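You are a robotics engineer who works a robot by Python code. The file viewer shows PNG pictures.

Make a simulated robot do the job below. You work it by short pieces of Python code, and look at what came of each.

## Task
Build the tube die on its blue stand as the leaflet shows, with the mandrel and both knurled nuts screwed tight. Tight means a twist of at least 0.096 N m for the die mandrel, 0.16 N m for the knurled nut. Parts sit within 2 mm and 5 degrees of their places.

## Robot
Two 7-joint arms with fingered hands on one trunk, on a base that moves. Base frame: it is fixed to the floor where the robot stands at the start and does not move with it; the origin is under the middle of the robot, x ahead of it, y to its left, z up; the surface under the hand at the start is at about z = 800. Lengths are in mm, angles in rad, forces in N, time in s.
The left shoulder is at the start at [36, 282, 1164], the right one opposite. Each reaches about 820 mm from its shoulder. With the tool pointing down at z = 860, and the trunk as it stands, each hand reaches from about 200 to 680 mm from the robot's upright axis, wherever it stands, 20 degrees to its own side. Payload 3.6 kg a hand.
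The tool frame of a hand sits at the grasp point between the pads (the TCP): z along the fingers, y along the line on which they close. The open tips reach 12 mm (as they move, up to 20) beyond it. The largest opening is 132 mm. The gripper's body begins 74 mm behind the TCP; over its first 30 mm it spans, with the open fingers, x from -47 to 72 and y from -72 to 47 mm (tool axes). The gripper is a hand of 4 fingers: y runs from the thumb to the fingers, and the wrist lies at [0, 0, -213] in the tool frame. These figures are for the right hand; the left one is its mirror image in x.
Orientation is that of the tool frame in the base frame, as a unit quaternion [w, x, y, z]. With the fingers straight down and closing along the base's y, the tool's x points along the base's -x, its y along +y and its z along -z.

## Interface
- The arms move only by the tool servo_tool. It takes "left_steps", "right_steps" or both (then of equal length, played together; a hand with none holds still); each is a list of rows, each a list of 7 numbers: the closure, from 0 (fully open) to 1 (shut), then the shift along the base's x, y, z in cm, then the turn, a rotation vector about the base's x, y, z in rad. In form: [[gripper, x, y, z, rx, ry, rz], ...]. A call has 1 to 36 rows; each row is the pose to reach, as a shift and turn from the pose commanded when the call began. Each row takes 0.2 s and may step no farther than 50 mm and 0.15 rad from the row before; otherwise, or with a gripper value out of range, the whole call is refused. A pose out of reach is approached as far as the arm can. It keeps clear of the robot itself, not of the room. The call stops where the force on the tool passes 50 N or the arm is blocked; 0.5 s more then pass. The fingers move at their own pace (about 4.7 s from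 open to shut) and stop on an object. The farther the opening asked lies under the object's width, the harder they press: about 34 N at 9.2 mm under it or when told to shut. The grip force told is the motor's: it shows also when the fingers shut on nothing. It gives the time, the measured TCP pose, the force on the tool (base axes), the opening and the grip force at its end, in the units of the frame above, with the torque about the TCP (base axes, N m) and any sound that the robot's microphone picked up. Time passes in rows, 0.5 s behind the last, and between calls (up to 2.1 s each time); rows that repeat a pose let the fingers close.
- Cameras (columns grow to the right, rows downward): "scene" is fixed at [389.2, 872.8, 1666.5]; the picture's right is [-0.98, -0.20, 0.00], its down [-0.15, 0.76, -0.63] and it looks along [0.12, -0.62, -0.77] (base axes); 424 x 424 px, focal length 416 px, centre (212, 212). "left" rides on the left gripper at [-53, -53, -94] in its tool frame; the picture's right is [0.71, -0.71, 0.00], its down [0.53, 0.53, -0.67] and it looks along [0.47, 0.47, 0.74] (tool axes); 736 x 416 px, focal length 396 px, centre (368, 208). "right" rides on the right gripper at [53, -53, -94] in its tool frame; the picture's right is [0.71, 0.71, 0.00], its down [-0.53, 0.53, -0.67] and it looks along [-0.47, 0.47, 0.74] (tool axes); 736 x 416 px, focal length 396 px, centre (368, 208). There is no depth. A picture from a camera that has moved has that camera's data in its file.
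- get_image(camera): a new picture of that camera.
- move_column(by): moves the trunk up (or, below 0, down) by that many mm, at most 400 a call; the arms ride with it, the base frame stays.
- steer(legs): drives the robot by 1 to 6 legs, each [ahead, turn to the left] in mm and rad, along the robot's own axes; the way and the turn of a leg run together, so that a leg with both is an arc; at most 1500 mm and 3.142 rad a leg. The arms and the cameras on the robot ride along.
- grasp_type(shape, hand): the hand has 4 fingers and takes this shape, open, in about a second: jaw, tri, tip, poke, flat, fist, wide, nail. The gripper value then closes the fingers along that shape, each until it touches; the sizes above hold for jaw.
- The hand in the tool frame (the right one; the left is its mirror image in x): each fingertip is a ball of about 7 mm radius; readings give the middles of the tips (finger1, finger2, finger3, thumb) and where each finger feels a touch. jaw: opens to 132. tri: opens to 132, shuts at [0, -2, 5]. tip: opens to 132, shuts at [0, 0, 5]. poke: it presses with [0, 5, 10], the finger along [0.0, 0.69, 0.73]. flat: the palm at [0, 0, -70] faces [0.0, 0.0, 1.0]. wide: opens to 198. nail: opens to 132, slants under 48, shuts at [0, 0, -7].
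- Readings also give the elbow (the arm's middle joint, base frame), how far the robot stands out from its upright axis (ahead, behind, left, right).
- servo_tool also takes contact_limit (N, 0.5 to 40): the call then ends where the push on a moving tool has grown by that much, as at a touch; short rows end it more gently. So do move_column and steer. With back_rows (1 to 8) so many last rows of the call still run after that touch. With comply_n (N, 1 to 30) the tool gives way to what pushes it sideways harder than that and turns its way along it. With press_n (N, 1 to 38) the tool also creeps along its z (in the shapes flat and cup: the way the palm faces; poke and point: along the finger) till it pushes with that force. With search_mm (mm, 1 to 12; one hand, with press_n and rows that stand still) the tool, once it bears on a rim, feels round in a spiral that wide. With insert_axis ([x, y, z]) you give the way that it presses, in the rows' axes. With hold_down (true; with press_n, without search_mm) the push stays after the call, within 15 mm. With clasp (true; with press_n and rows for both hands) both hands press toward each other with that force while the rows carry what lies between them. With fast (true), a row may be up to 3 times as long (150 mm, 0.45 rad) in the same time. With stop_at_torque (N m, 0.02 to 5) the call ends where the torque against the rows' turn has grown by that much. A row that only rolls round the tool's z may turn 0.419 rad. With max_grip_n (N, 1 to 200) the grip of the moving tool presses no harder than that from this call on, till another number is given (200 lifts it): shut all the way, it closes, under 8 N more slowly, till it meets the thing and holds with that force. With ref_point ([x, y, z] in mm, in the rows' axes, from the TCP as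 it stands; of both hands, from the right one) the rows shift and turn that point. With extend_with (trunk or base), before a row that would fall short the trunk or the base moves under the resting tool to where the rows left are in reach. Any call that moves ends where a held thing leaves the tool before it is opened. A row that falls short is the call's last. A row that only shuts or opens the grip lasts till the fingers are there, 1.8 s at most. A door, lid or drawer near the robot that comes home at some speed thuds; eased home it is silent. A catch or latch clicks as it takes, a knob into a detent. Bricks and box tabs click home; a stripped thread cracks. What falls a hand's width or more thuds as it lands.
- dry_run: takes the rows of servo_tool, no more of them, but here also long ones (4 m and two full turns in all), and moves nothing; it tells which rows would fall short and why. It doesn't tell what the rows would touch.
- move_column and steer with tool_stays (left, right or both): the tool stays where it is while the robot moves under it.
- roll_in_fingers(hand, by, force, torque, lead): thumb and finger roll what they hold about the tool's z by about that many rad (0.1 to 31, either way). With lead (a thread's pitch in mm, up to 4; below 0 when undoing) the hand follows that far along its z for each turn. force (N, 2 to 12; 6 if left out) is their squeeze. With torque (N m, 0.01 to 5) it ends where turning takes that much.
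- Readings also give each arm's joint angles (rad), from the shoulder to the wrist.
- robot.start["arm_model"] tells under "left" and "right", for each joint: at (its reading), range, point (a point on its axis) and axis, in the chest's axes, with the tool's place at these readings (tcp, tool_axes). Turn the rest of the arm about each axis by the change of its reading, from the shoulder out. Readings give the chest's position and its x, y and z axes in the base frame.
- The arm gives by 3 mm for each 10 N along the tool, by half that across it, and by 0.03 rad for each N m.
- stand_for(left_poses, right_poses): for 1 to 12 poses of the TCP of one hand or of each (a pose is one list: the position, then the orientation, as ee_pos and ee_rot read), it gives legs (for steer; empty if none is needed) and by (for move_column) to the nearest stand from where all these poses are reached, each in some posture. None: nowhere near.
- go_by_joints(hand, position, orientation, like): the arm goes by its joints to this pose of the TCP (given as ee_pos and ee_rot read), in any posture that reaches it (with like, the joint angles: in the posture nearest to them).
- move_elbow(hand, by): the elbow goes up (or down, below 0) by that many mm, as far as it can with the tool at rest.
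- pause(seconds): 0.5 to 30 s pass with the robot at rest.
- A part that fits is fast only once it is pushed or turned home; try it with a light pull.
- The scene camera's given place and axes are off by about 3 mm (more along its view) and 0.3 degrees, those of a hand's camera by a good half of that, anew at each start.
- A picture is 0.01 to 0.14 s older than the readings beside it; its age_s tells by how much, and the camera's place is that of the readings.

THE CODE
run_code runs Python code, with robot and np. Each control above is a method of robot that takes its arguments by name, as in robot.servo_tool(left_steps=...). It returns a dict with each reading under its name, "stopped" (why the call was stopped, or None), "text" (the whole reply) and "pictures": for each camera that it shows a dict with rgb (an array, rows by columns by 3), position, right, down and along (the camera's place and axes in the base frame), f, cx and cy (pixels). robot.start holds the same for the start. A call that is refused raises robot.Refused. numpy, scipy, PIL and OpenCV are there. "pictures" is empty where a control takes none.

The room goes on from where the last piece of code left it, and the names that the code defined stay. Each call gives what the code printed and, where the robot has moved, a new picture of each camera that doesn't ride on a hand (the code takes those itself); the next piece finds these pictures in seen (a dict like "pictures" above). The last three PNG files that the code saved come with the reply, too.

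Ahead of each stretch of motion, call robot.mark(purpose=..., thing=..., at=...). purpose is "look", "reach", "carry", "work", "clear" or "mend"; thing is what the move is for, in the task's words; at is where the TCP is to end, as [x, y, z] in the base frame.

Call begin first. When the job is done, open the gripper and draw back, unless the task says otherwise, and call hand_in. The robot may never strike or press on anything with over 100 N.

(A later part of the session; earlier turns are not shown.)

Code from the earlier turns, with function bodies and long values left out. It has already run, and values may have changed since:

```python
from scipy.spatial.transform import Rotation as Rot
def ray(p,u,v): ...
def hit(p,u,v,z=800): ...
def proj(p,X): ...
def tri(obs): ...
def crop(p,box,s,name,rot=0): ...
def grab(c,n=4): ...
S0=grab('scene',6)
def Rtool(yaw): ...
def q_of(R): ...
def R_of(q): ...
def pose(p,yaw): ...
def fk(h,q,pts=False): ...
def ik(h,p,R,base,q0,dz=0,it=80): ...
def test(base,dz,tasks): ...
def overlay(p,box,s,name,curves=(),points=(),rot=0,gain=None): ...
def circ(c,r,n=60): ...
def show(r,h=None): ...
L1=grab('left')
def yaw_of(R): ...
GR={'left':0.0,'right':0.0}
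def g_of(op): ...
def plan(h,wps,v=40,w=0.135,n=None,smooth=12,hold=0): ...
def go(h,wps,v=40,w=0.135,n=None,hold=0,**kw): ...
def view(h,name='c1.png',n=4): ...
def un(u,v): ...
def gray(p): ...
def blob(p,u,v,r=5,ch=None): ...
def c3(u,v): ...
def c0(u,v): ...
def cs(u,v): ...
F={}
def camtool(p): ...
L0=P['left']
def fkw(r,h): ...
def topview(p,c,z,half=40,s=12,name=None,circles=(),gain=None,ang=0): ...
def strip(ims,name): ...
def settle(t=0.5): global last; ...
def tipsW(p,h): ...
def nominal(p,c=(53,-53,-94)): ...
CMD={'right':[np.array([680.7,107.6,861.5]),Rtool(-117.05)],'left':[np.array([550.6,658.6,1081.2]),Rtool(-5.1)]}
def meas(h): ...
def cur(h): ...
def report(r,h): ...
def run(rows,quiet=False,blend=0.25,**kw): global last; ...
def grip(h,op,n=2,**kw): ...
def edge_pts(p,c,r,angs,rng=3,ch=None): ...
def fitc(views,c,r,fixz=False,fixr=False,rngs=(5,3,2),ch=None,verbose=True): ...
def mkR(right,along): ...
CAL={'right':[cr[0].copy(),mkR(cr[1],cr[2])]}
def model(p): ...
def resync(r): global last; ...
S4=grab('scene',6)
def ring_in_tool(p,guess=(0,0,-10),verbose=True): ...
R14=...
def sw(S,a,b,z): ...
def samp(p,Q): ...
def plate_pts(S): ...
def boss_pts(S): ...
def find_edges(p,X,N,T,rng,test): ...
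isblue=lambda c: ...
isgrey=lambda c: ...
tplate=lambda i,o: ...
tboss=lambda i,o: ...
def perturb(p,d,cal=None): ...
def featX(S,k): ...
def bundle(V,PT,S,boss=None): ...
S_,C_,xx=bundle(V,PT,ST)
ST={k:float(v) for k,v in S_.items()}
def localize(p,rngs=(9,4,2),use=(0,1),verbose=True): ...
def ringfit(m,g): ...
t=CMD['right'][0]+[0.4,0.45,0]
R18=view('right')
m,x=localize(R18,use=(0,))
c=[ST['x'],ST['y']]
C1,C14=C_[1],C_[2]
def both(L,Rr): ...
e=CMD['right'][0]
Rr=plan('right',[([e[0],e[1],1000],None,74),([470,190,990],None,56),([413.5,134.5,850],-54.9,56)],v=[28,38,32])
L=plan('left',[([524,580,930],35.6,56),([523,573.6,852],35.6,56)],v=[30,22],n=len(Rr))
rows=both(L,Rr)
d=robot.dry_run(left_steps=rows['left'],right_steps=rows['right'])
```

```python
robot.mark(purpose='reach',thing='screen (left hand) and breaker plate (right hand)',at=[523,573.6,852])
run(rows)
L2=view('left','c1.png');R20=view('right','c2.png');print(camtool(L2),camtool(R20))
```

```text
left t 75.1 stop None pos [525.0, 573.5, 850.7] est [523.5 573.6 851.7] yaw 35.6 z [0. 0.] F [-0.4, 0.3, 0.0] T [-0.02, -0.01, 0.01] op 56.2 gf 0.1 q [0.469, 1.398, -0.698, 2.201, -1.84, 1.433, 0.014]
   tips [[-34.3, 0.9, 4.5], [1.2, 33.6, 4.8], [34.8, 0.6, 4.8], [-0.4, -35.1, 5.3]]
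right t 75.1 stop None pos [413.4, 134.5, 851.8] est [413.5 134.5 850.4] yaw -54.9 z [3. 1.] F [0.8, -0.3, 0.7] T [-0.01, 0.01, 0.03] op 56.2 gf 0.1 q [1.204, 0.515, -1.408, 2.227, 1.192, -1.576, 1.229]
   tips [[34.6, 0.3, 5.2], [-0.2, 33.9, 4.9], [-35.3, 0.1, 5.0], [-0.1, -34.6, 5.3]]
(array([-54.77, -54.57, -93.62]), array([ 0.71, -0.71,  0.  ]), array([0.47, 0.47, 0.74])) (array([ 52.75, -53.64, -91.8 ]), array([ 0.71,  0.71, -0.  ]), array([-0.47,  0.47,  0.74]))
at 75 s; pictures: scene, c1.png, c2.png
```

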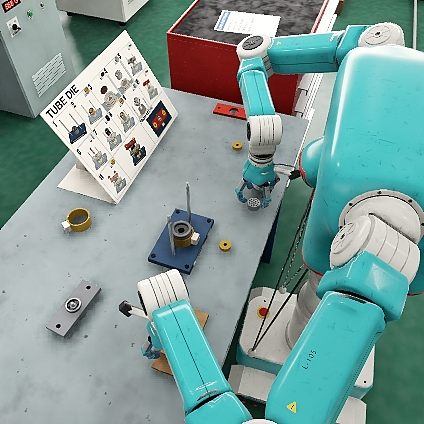

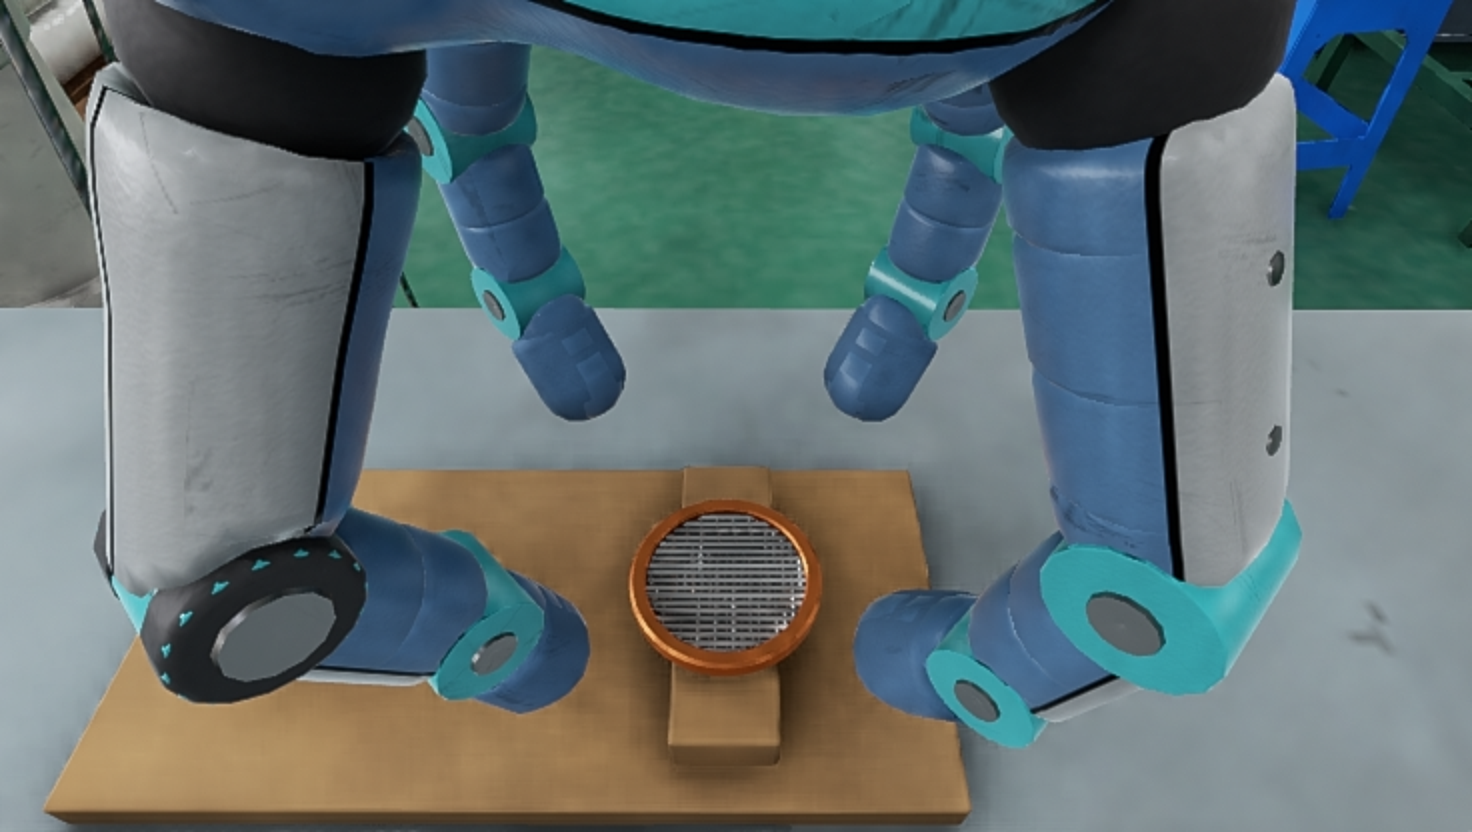

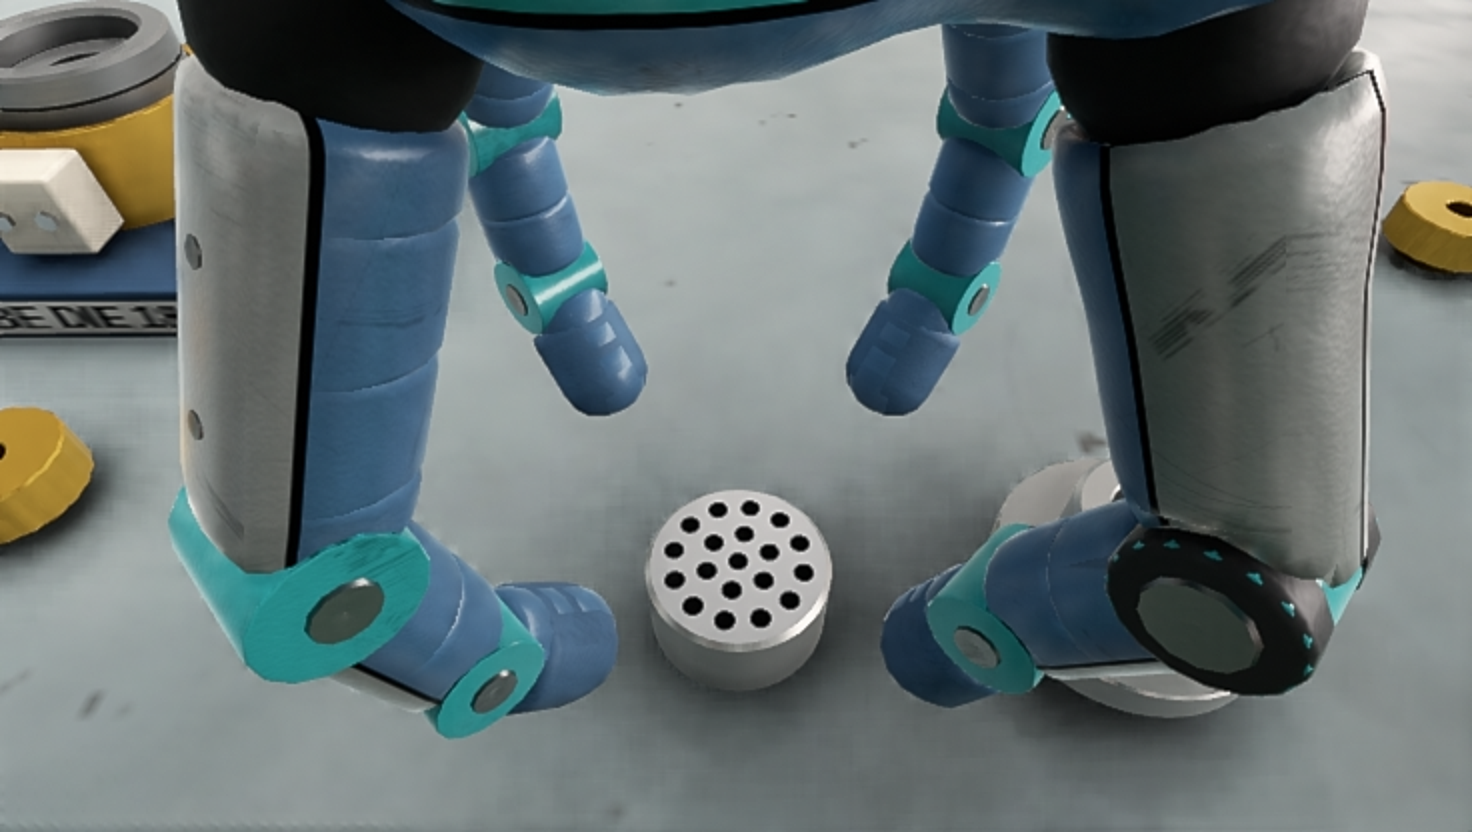

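```python
CAL['right'][1]=Rot.from_rotvec(np.array([1.0,-2.9,-1.1])/1000).as_matrix()@CAL['right'][1]
CAL['right'][0]=Rot.from_rotvec(np.array([1.0,-2.9,-1.1])/1000).apply(CAL['right'][0])
cl=np.mean([camtool(q) for q in (L0,L1,L2)],0);CAL['left']=[np.array([-54.55,-52.0,-95.15]),mkR(cl[1],cl[2])]
ST['zt']=855.5
m=model(L2)
xs=fitc([(m,np.arange(70,291,3))],[523,573.6,819],17,fixz=True,ch=(1,-1.3,0))
topview(m,xs[:2],819,32,14,'c1.png',circles=[17],ang=170.6)
m2=model(R20)
pc=tri([(m2,*blob(R20,*un(738,561),7)),(C14,*un(1049,442))]);print(pc)
xp=fitc([(m2,np.arange(100,261,3))],pc[0],16.5,fixz=True,ch=(1,1,1))
for z in (799,801,803): fitc([(m2,np.arange(-55,56,3))],[xp[0],xp[1],z],17,fixz=True,ch=(1,1,1))
topview(m2,pc[0][:2],pc[0][2],32,14,'c2.png',circles=[17],ang=-9.4)
for a in [(684,467),(769,467),(669,744),(780,744)]: print('bar',hit(m,*un(*a),815.5))
for a in [(671,764),(778,764)]: print('bar foot',hit(m,*un(*a),807.5))
```

```text
fit [523.59 573.61 819.    17.45] med 0.21 n 73
(array([413.08, 135.61, 820.05]), [array([-1. , -2.8]), array([0.5, 1. ])])
fit [413.85 135.54 820.05  16.4 ] med 0.16 n 54
fit [416.54 135.28 799.    17.52] med 0.09 n 37
fit [415.45 135.48 801.    17.26] med 0.07 n 37
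fit [414.38 135.68 803.    17.02] med 0.09 n 37
bar [494.1  569.13 815.5 ]
bar [497.02 586.79 815.5 ]
bar [550.52 559.88 815.5 ]
bar [553.45 577.67 815.5 ]
bar foot [550.98 559.67 807.5 ]
bar foot [553.93 577.56 807.5 ]
at 75 s; pictures: c1.png, c2.png
```

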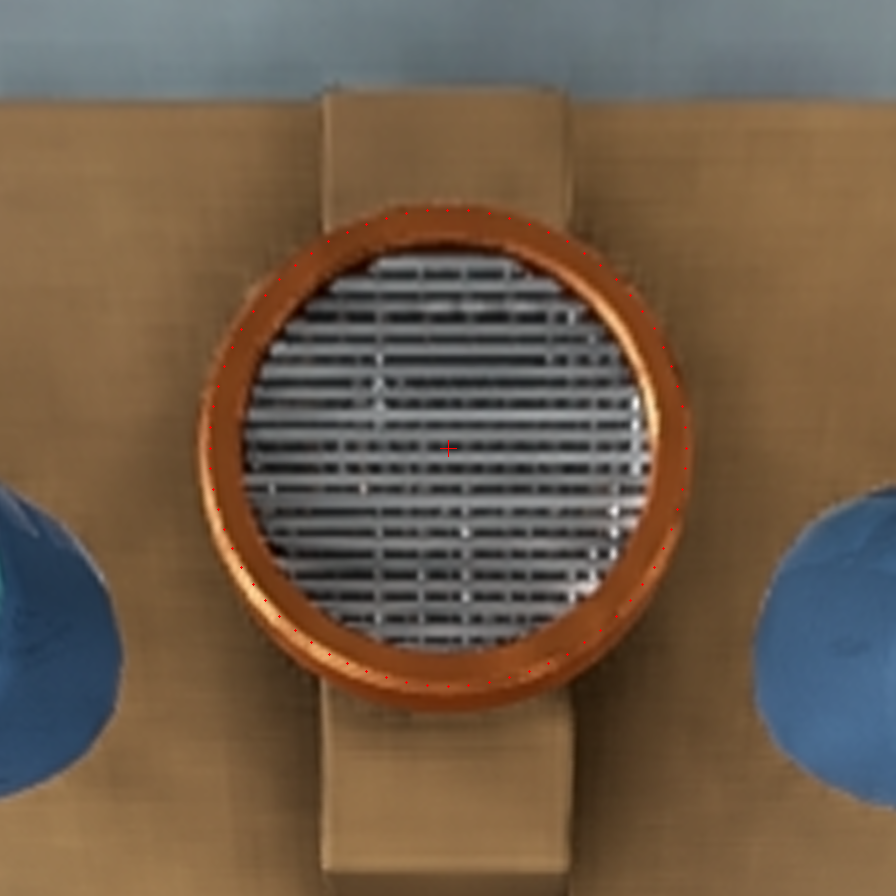

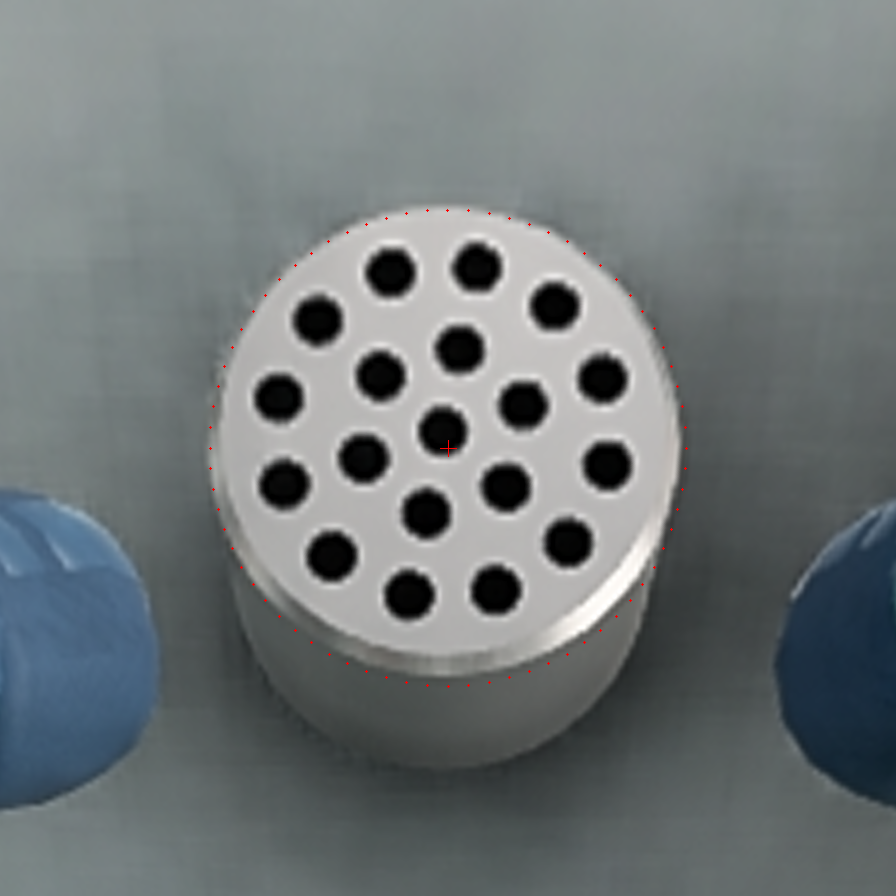

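```python
robot.mark(purpose='reach',thing='screen',at=[524.8,573.4,826.5])
go('left',[([524.8,573.4,826.5],35.6,42)],v=9)
L3=view('left','c1.png');print(camtool(L3))
m3=model(L3)
COP=(1,-1.3,0)
xs=fitc([(m3,np.arange(70,291,3))],[524,573.6,820],17,fixr=True,ch=COP)
xs2=fitc([(m3,np.arange(70,291,3)),(model(L2),np.arange(70,291,3))],xs[:3],17,ch=COP)
overlay(m3,(250,70,490,250),6,'c2.png',[circ(xs[:3],17)],tipsW(L3,'left'),rot=180)
```

```text
left t 77.2 stop None pos [525.2, 573.0, 828.3] est [524.9 573.3 827. ] yaw 35.6 z [1. 3.] F [-0.8, 0.1, -0.8] T [-0.01, 0.0, -0.01] op 42.2 gf 0.1 q [0.442, 1.361, -0.73, 2.168, -1.901, 1.403, 0.005]
   tips [[-27.1, 0.4, 5.1], [0.0, 28.7, 5.1], [28.2, 0.6, 5.1], [0.3, -28.5, 4.5]]
(array([-53.77, -55.16, -95.73]), array([ 0.71, -0.71,  0.  ]), array([0.47, 0.47, 0.74]))
fit [526.49 572.98 820.88  17.  ] med 0.31 n 71
fit [518.1  574.21 809.23  18.96] med 0.25 n 143
at 77 s; pictures: scene, c1.png, c2.png
```

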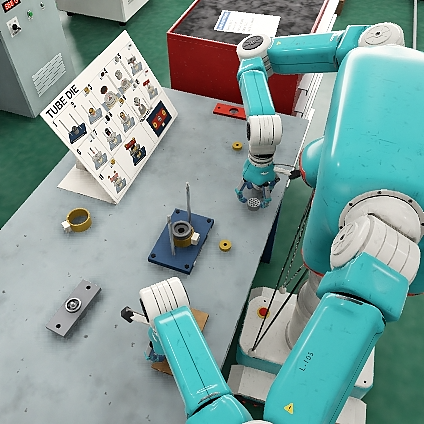

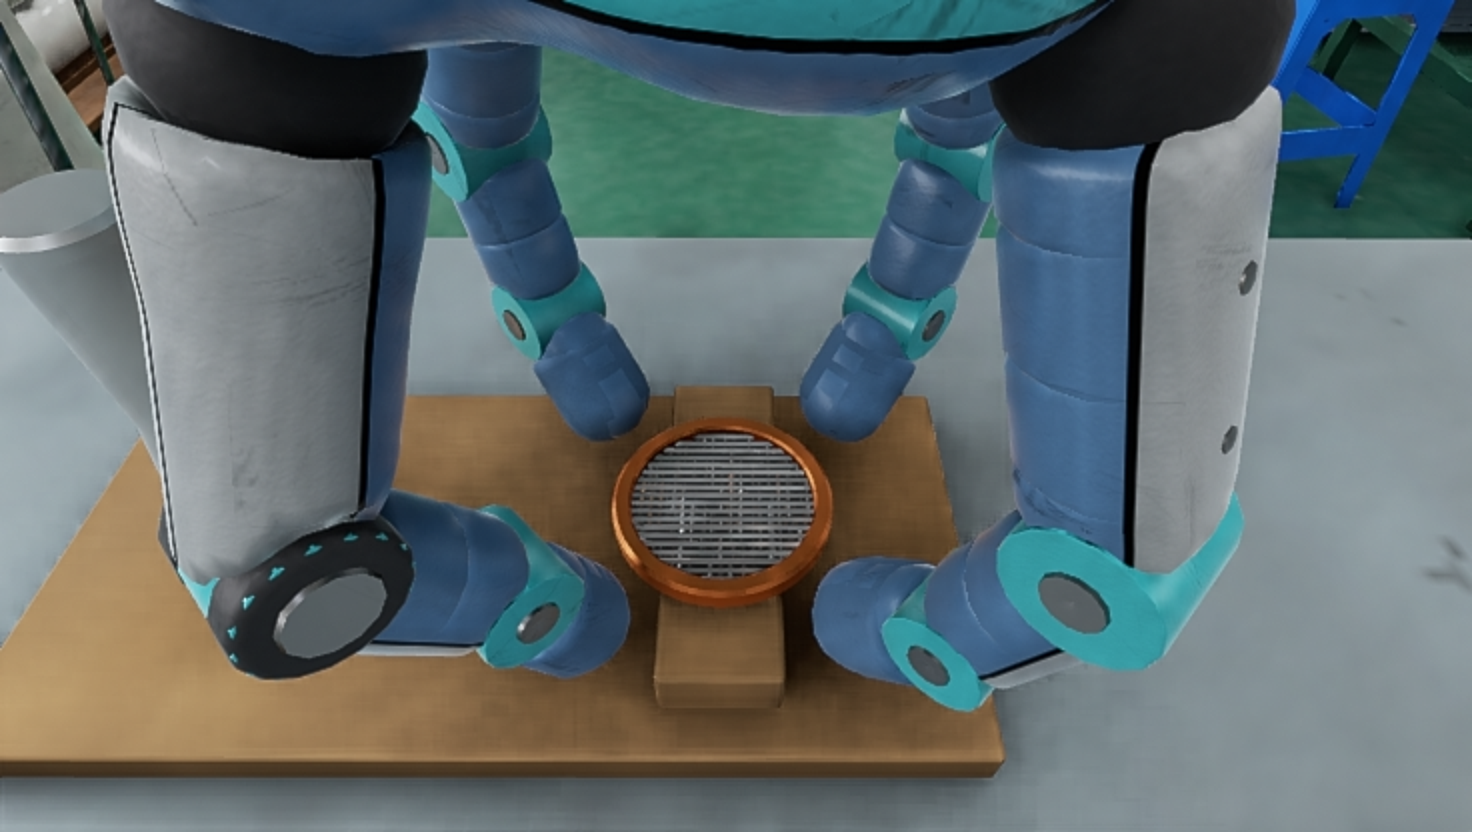

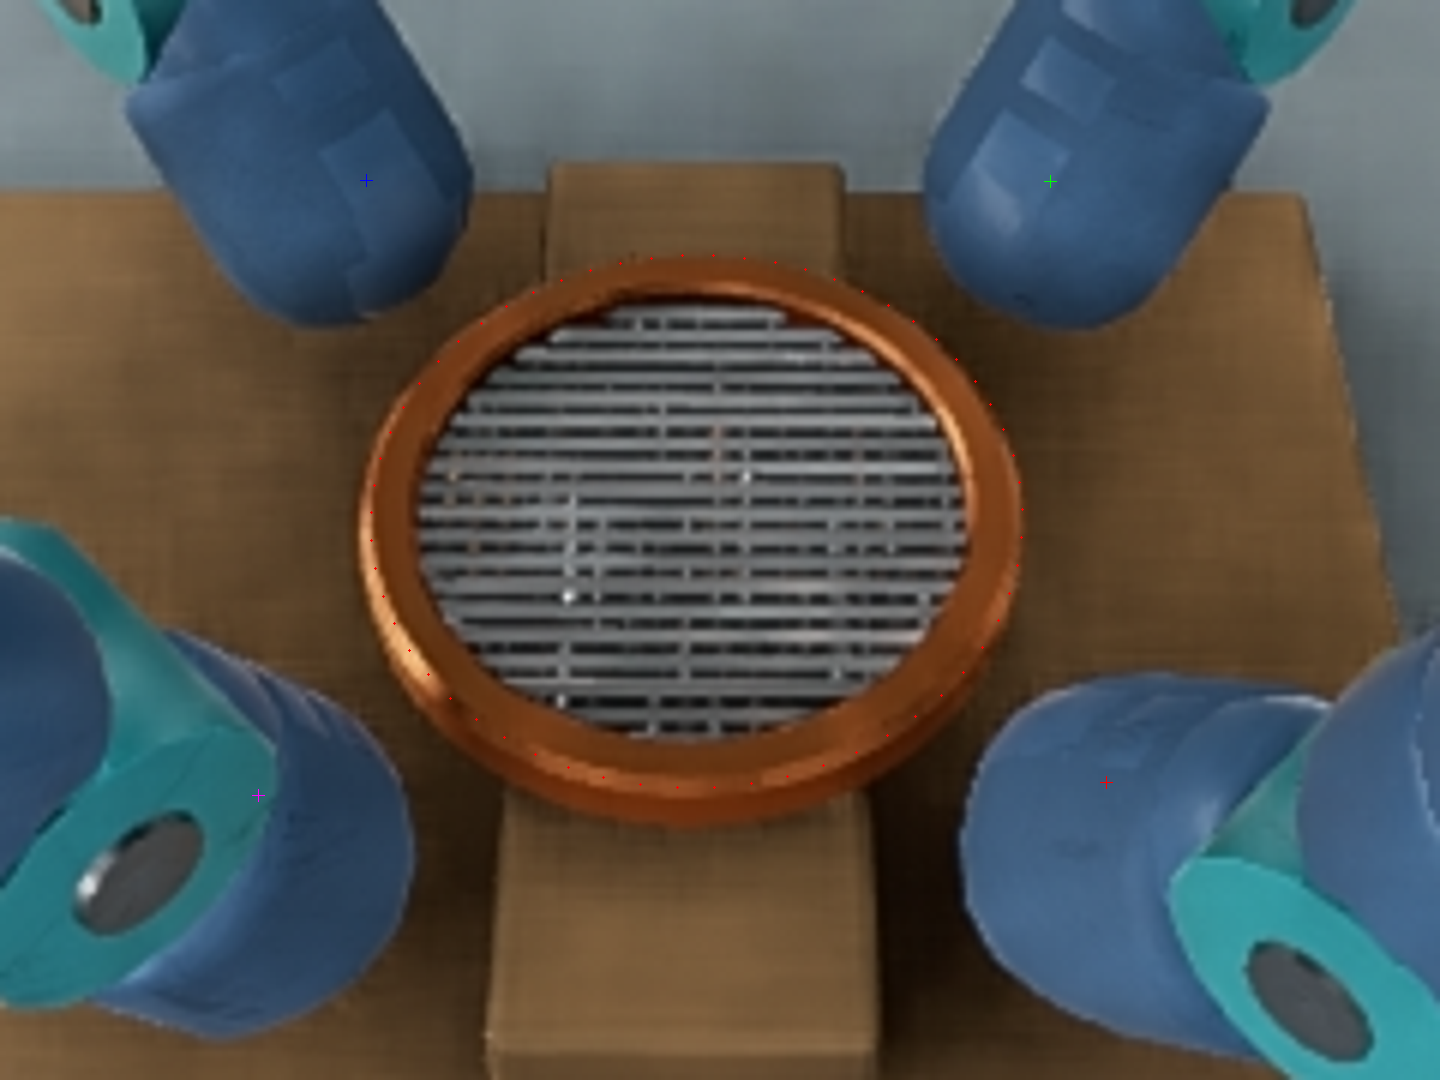

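```python
def scr(p,g=(0,0,5)):
    m=model(p);e,R=p['ee']
    x=fitc([(m,np.arange(0,360,3))],e+R.apply(g),14.4,fixr=True,ch=(-1,0,1),rngs=(10,5,3,2))
    t=R.inv().apply(x[:3]-e);print('screen in tool',t);return t
scr(L3,(-1,-1,5))
run({'left':[[GR['left'],.15,0,-.07,0,0,0],[1,.15,0,-.07,0,0,0]]},blend=0,max_grip_n=9)
L4=view('left','c1.png');scr(L4)
crop(L4,(250,70,490,250),6,'c2.png',180)
```

```text
fit [525.97 572.72 819.89  14.4 ] med 0.2 n 120
screen in tool [-0.53 -1.09  7.06]
left t 78.6 stop None pos [525.3, 573.4, 828.4] est [526.4 573.3 826.2] yaw 35.6 z [1. 3.] F [1.0, -0.2, 3.9] T [0.06, 0.03, 0.0] op 29.5 gf 9.0 q [0.447, 1.358, -0.731, 2.164, -1.899, 1.407, 0.002]
   tips [[-20.1, 0.3, 5.7], [0.1, 21.2, 4.6], [22.2, -0.1, 5.0], [-0.2, -19.6, 5.4]]
   EXTRA {'left_touch': [[-16.3, 1.1, 7.6], [0.9, 18.0, 6.6], [17.9, 1.4, 7.0], [1.1, -15.7, 6.1]]}
fit [525.59 573.01 818.36  14.4 ] med 0.29 n 99
screen in tool [0.84 0.23 7.89]
at 79 s; pictures: scene, c1.png, c2.png
```

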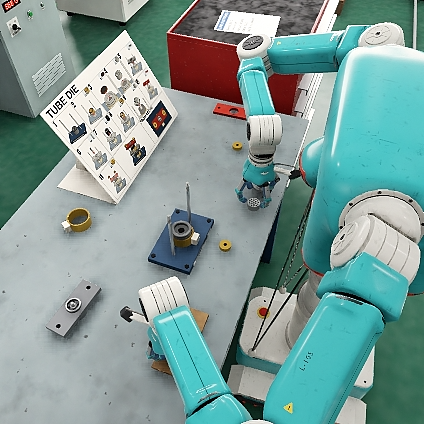

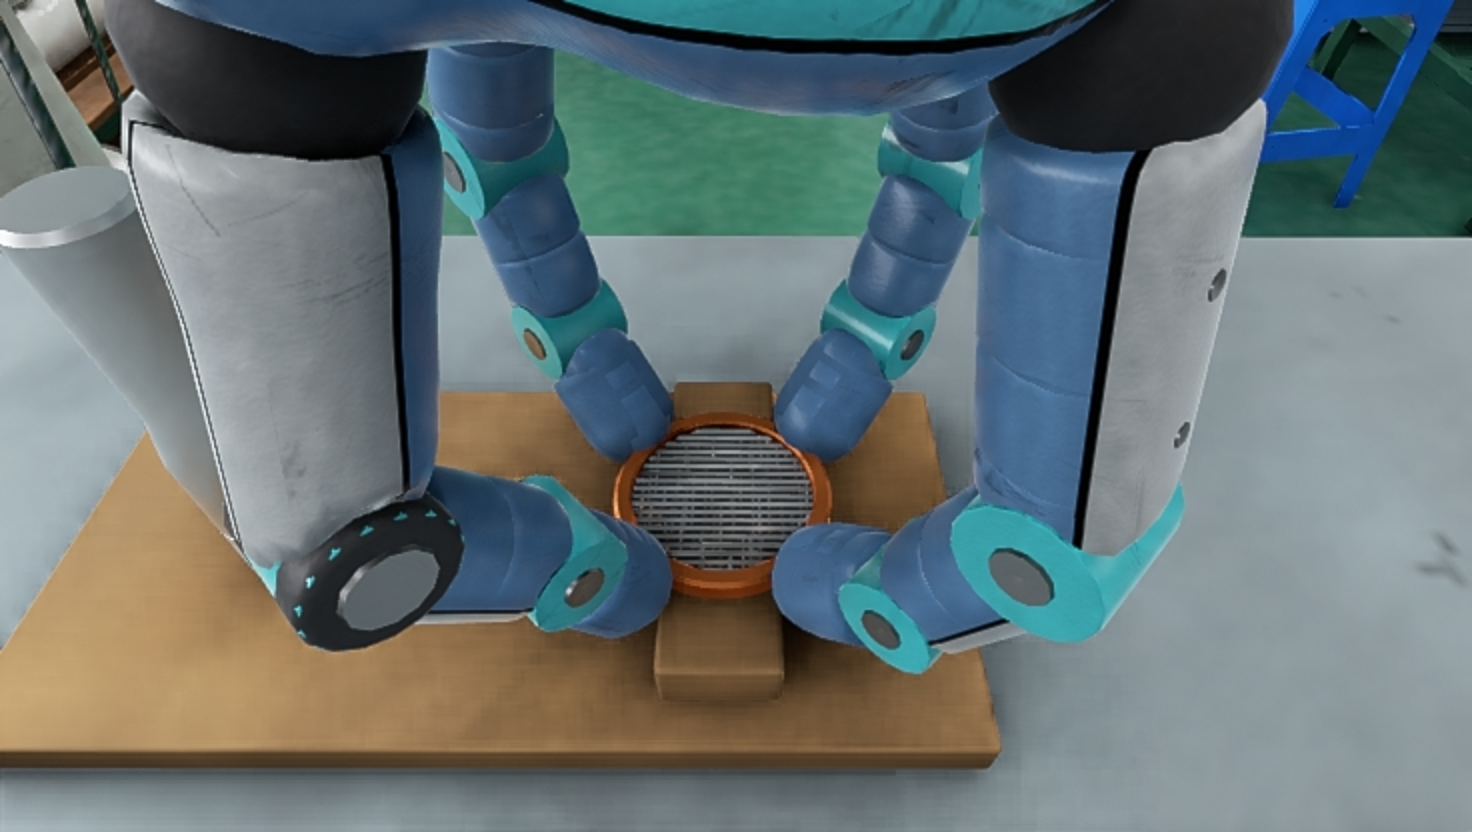

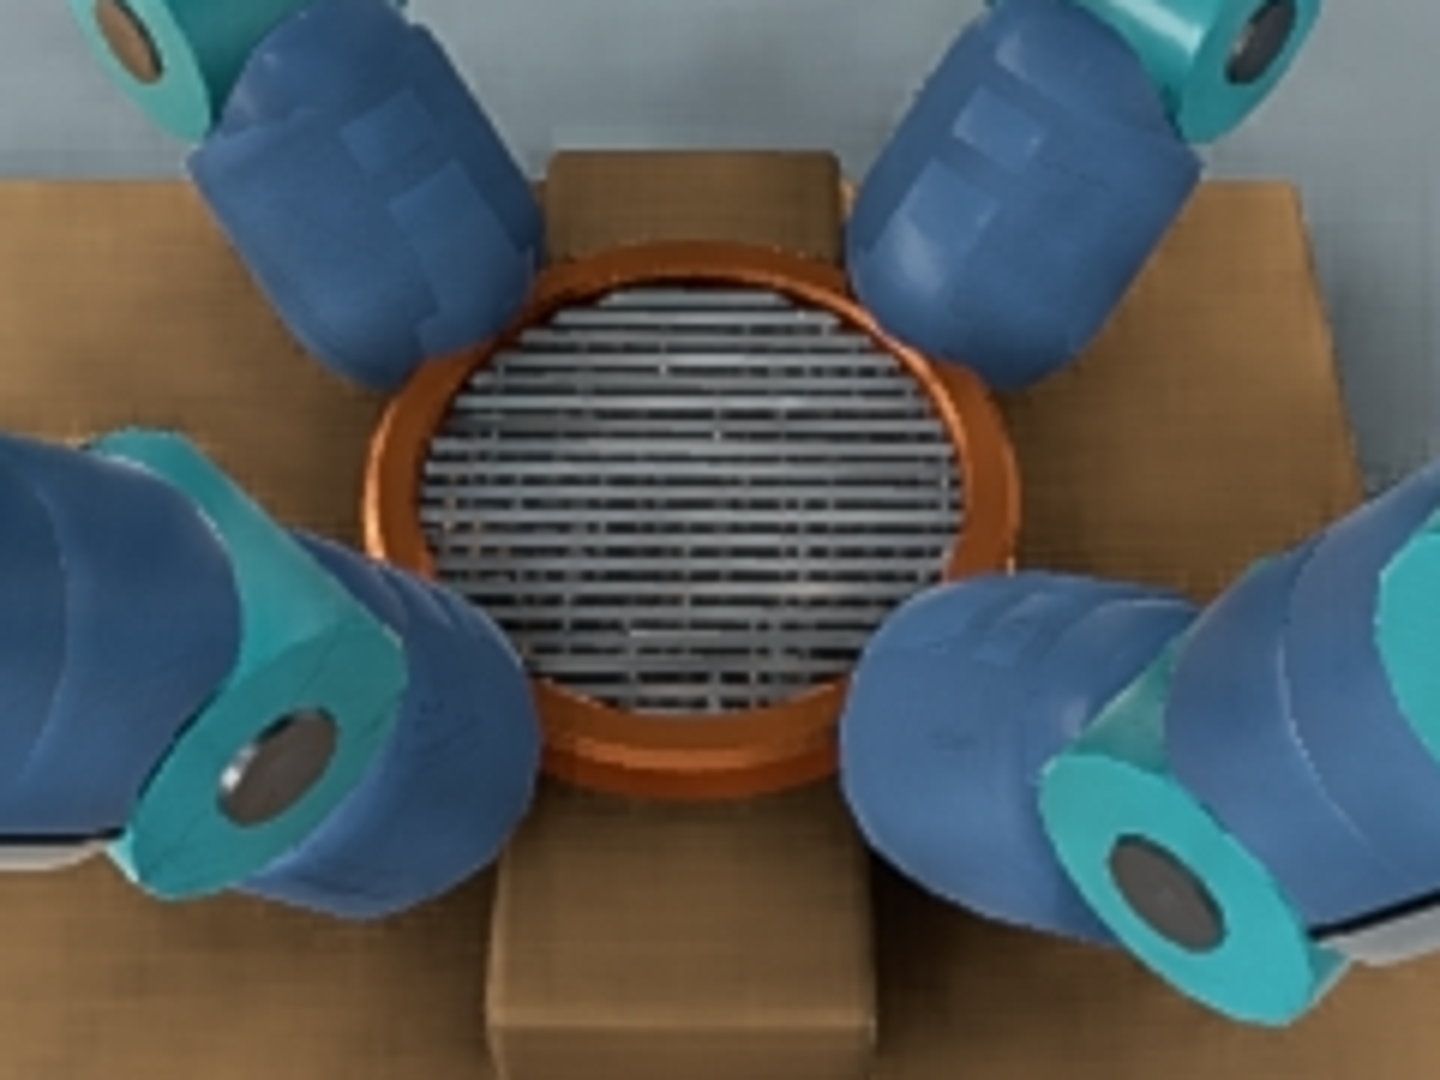

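```python
robot.mark(purpose='carry',thing='screen',at=[577,285,870])
e=CMD['left'][0]
go('left',[(e+[0,0,6],None,None)],v=3)
L5=view('left','c1.png');scr(L5,(0,0,8))
crop(L5,(250,70,490,250),6,'c2.png',180)
```

```text
left t 79.8 stop None pos [526.8, 572.4, 831.9] est [526.5 573.1 832.2] yaw 35.6 z [1. 3.] F [0.2, 0.4, -0.8] T [-0.02, -0.01, 0.02] op 27.6 gf 9.3 q [0.454, 1.365, -0.724, 2.171, -1.887, 1.414, 0.005]
   tips [[-17.4, -0.3, 4.4], [-0.4, 18.3, 4.0], [19.3, 0.2, 4.0], [0.1, -15.8, 3.2]]
   EXTRA {'left_touch': [[-15.2, -0.1, 11.0], [2.0, 16.9, 11.3], [18.0, 0.8, 11.6], [0.7, -15.9, 9.5]]}
fit [525.58 572.63 820.35  14.4 ] med 0.2 n 67
screen in tool [ 1.02  0.17 11.82]
at 80 s; pictures: scene, c1.png, c2.png
```

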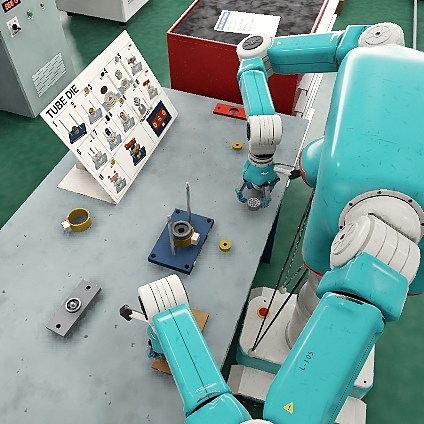

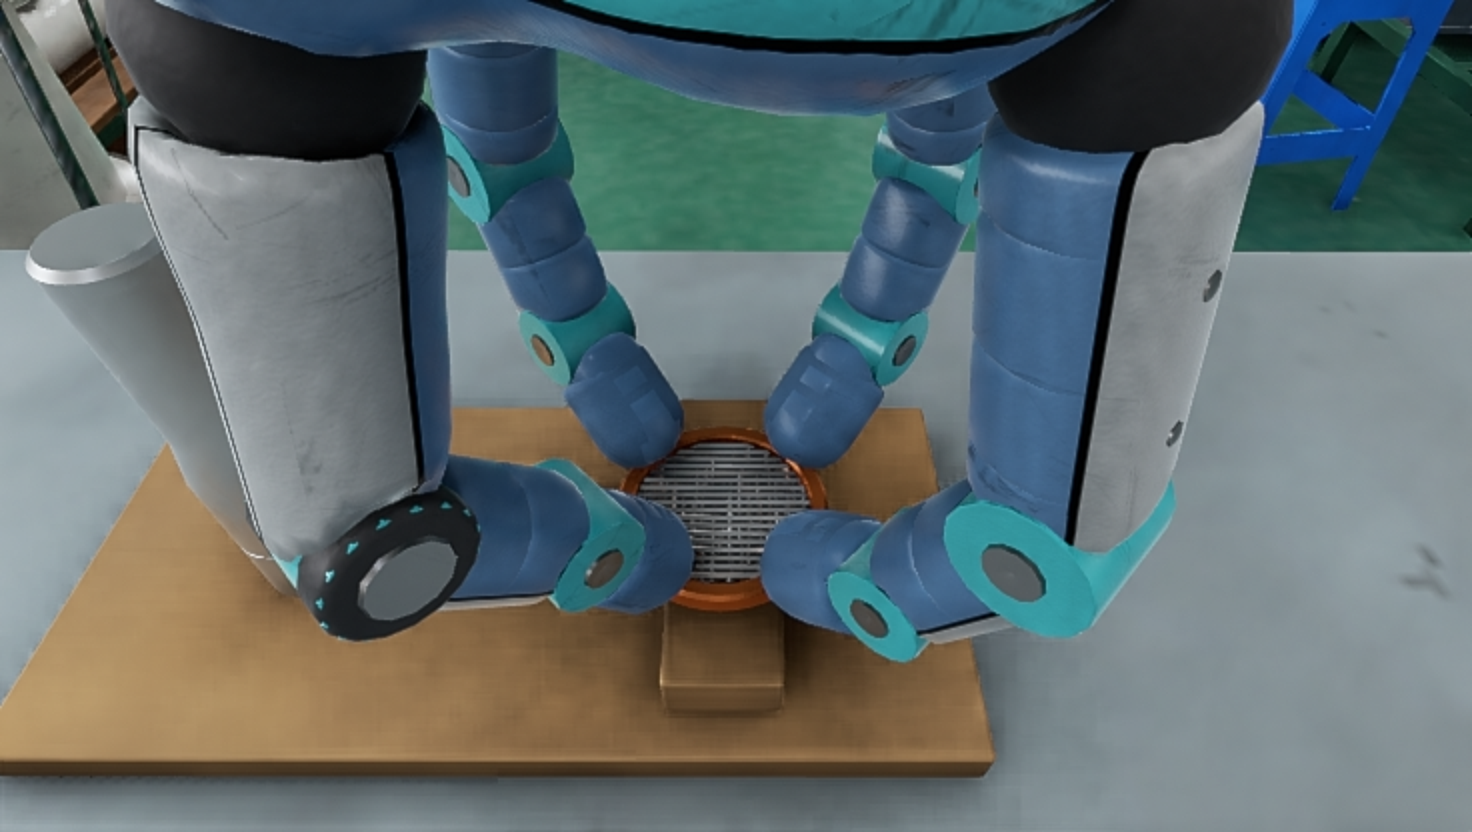

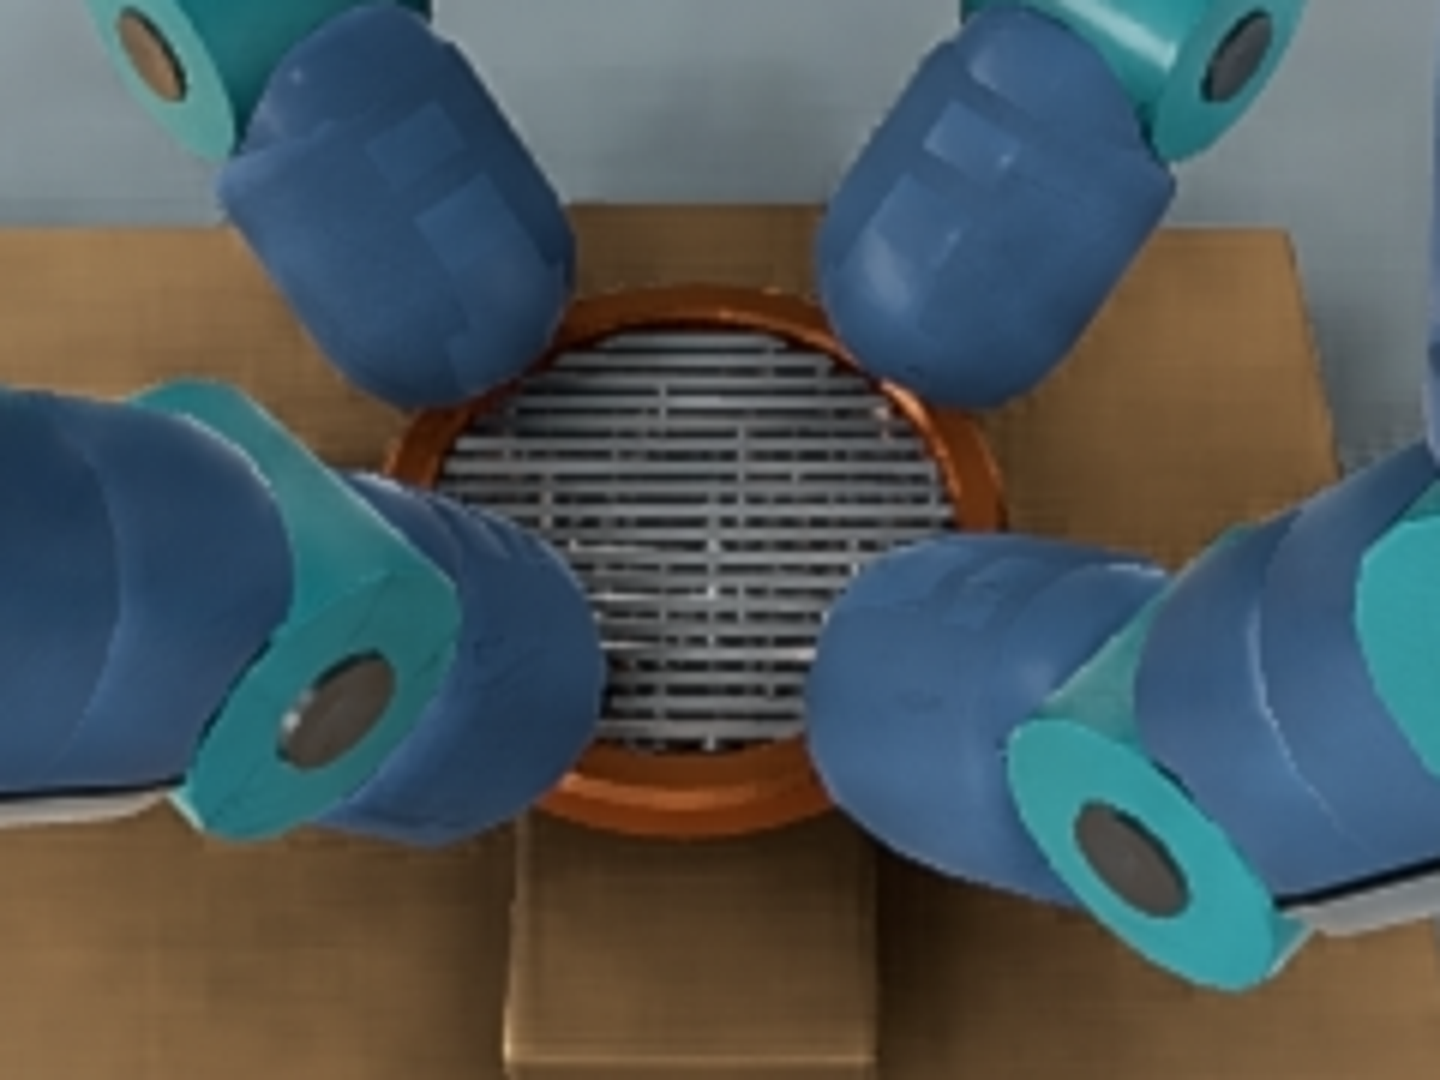

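```python
p=view('left','c3.png');scr(p,(0,0,12))
robot.mark(purpose='mend',thing='screen',at=[526,573,823.6])
grip('left',41,1)
p=view('left','c3.png');t=scr(p,(0,0,13))
if np.hypot(t[0],t[1])<2.5:
    go('left',[([525.8,573,823.6],None,None)],v=4)
    p=view('left','c3.png');t=scr(p,(0,0,4))
    grip('left',30.5,2,max_grip_n=9)
    L6=view('left','c1.png');scr(L6,(0,0,4))
    crop(L6,(250,70,490,250),6,'c2.png',180)
```

```text
fit [525.61 572.62 820.4   14.4 ] med 0.18 n 68
screen in tool [ 1.    0.14 11.76]
left t 80.7 stop None pos [526.8, 572.4, 832.0] est [526.5 573.1 832.2] yaw 35.6 z [1. 3.] F [-0.4, 0.0, -1.3] T [0.02, -0.05, 0.02] op 40.3 gf 0.0 q [0.454, 1.365, -0.724, 2.171, -1.887, 1.414, 0.005]
   tips [[-26.4, -0.2, 5.8], [0.7, 27.5, 5.5], [26.8, -0.3, 5.0], [-0.5, -26.9, 5.0]]
   EXTRA {'left_mean force': [-0.02, 0.34, -0.05], 'right_mean force': [0.05, 0.26, -0.16]}
fit [526.95 572.35 819.32  14.4 ] med 0.2 n 120
screen in tool [ 0.07 -0.86 12.84]
left t 81.7 stop None pos [525.7, 574.3, 824.8] est [525.8 573.3 823.9] yaw 35.6 z [0. 0.] F [0.7, -0.8, -0.2] T [0.01, 0.02, 0.02] op 40.6 gf 0.1 q [0.443, 1.353, -0.735, 2.161, -1.908, 1.403, 0.002]
   tips [[-27.3, -0.5, 5.2], [0.7, 27.5, 5.5], [26.8, -0.3, 5.0], [-0.5, -26.9, 5.0]]
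fit [527.14 572.19 820.12  14.4 ] med 0.11 n 120
screen in tool [-0.44 -1.72  3.78]
left t 82.8 stop None pos [525.4, 574.0, 824.6] est [525.8 573.3 823.9] yaw 35.6 z [0. 0.] F [-0.1, -0.4, 0.2] T [-0.01, 0.01, -0.01] op 31.2 gf 5.8 q [0.442, 1.353, -0.737, 2.161, -1.909, 1.401, 0.003]
   tips [[-22.7, 0.6, 4.9], [-0.1, 22.3, 4.2], [21.3, -0.2, 5.2], [-0.4, -21.0, 5.1]]
   EXTRA {'left_mean force': [0.09, -0.07, 0.26], 'left_touch': [[-17.1, -2.1, 5.3], [-1.3, 16.5, 4.2], [17.6, 1.1, 4.6], [1.7, -17.7, 5.8]], 'right_mean force': [-0.08, -0.16, -0.11]}
fit [526.97 573.23 821.99  14.4 ] med 0.26 n 120
screen in tool [-0.91 -0.77  1.91]
at 83 s; pictures: scene, c3.png, c1.png, c2.png
```

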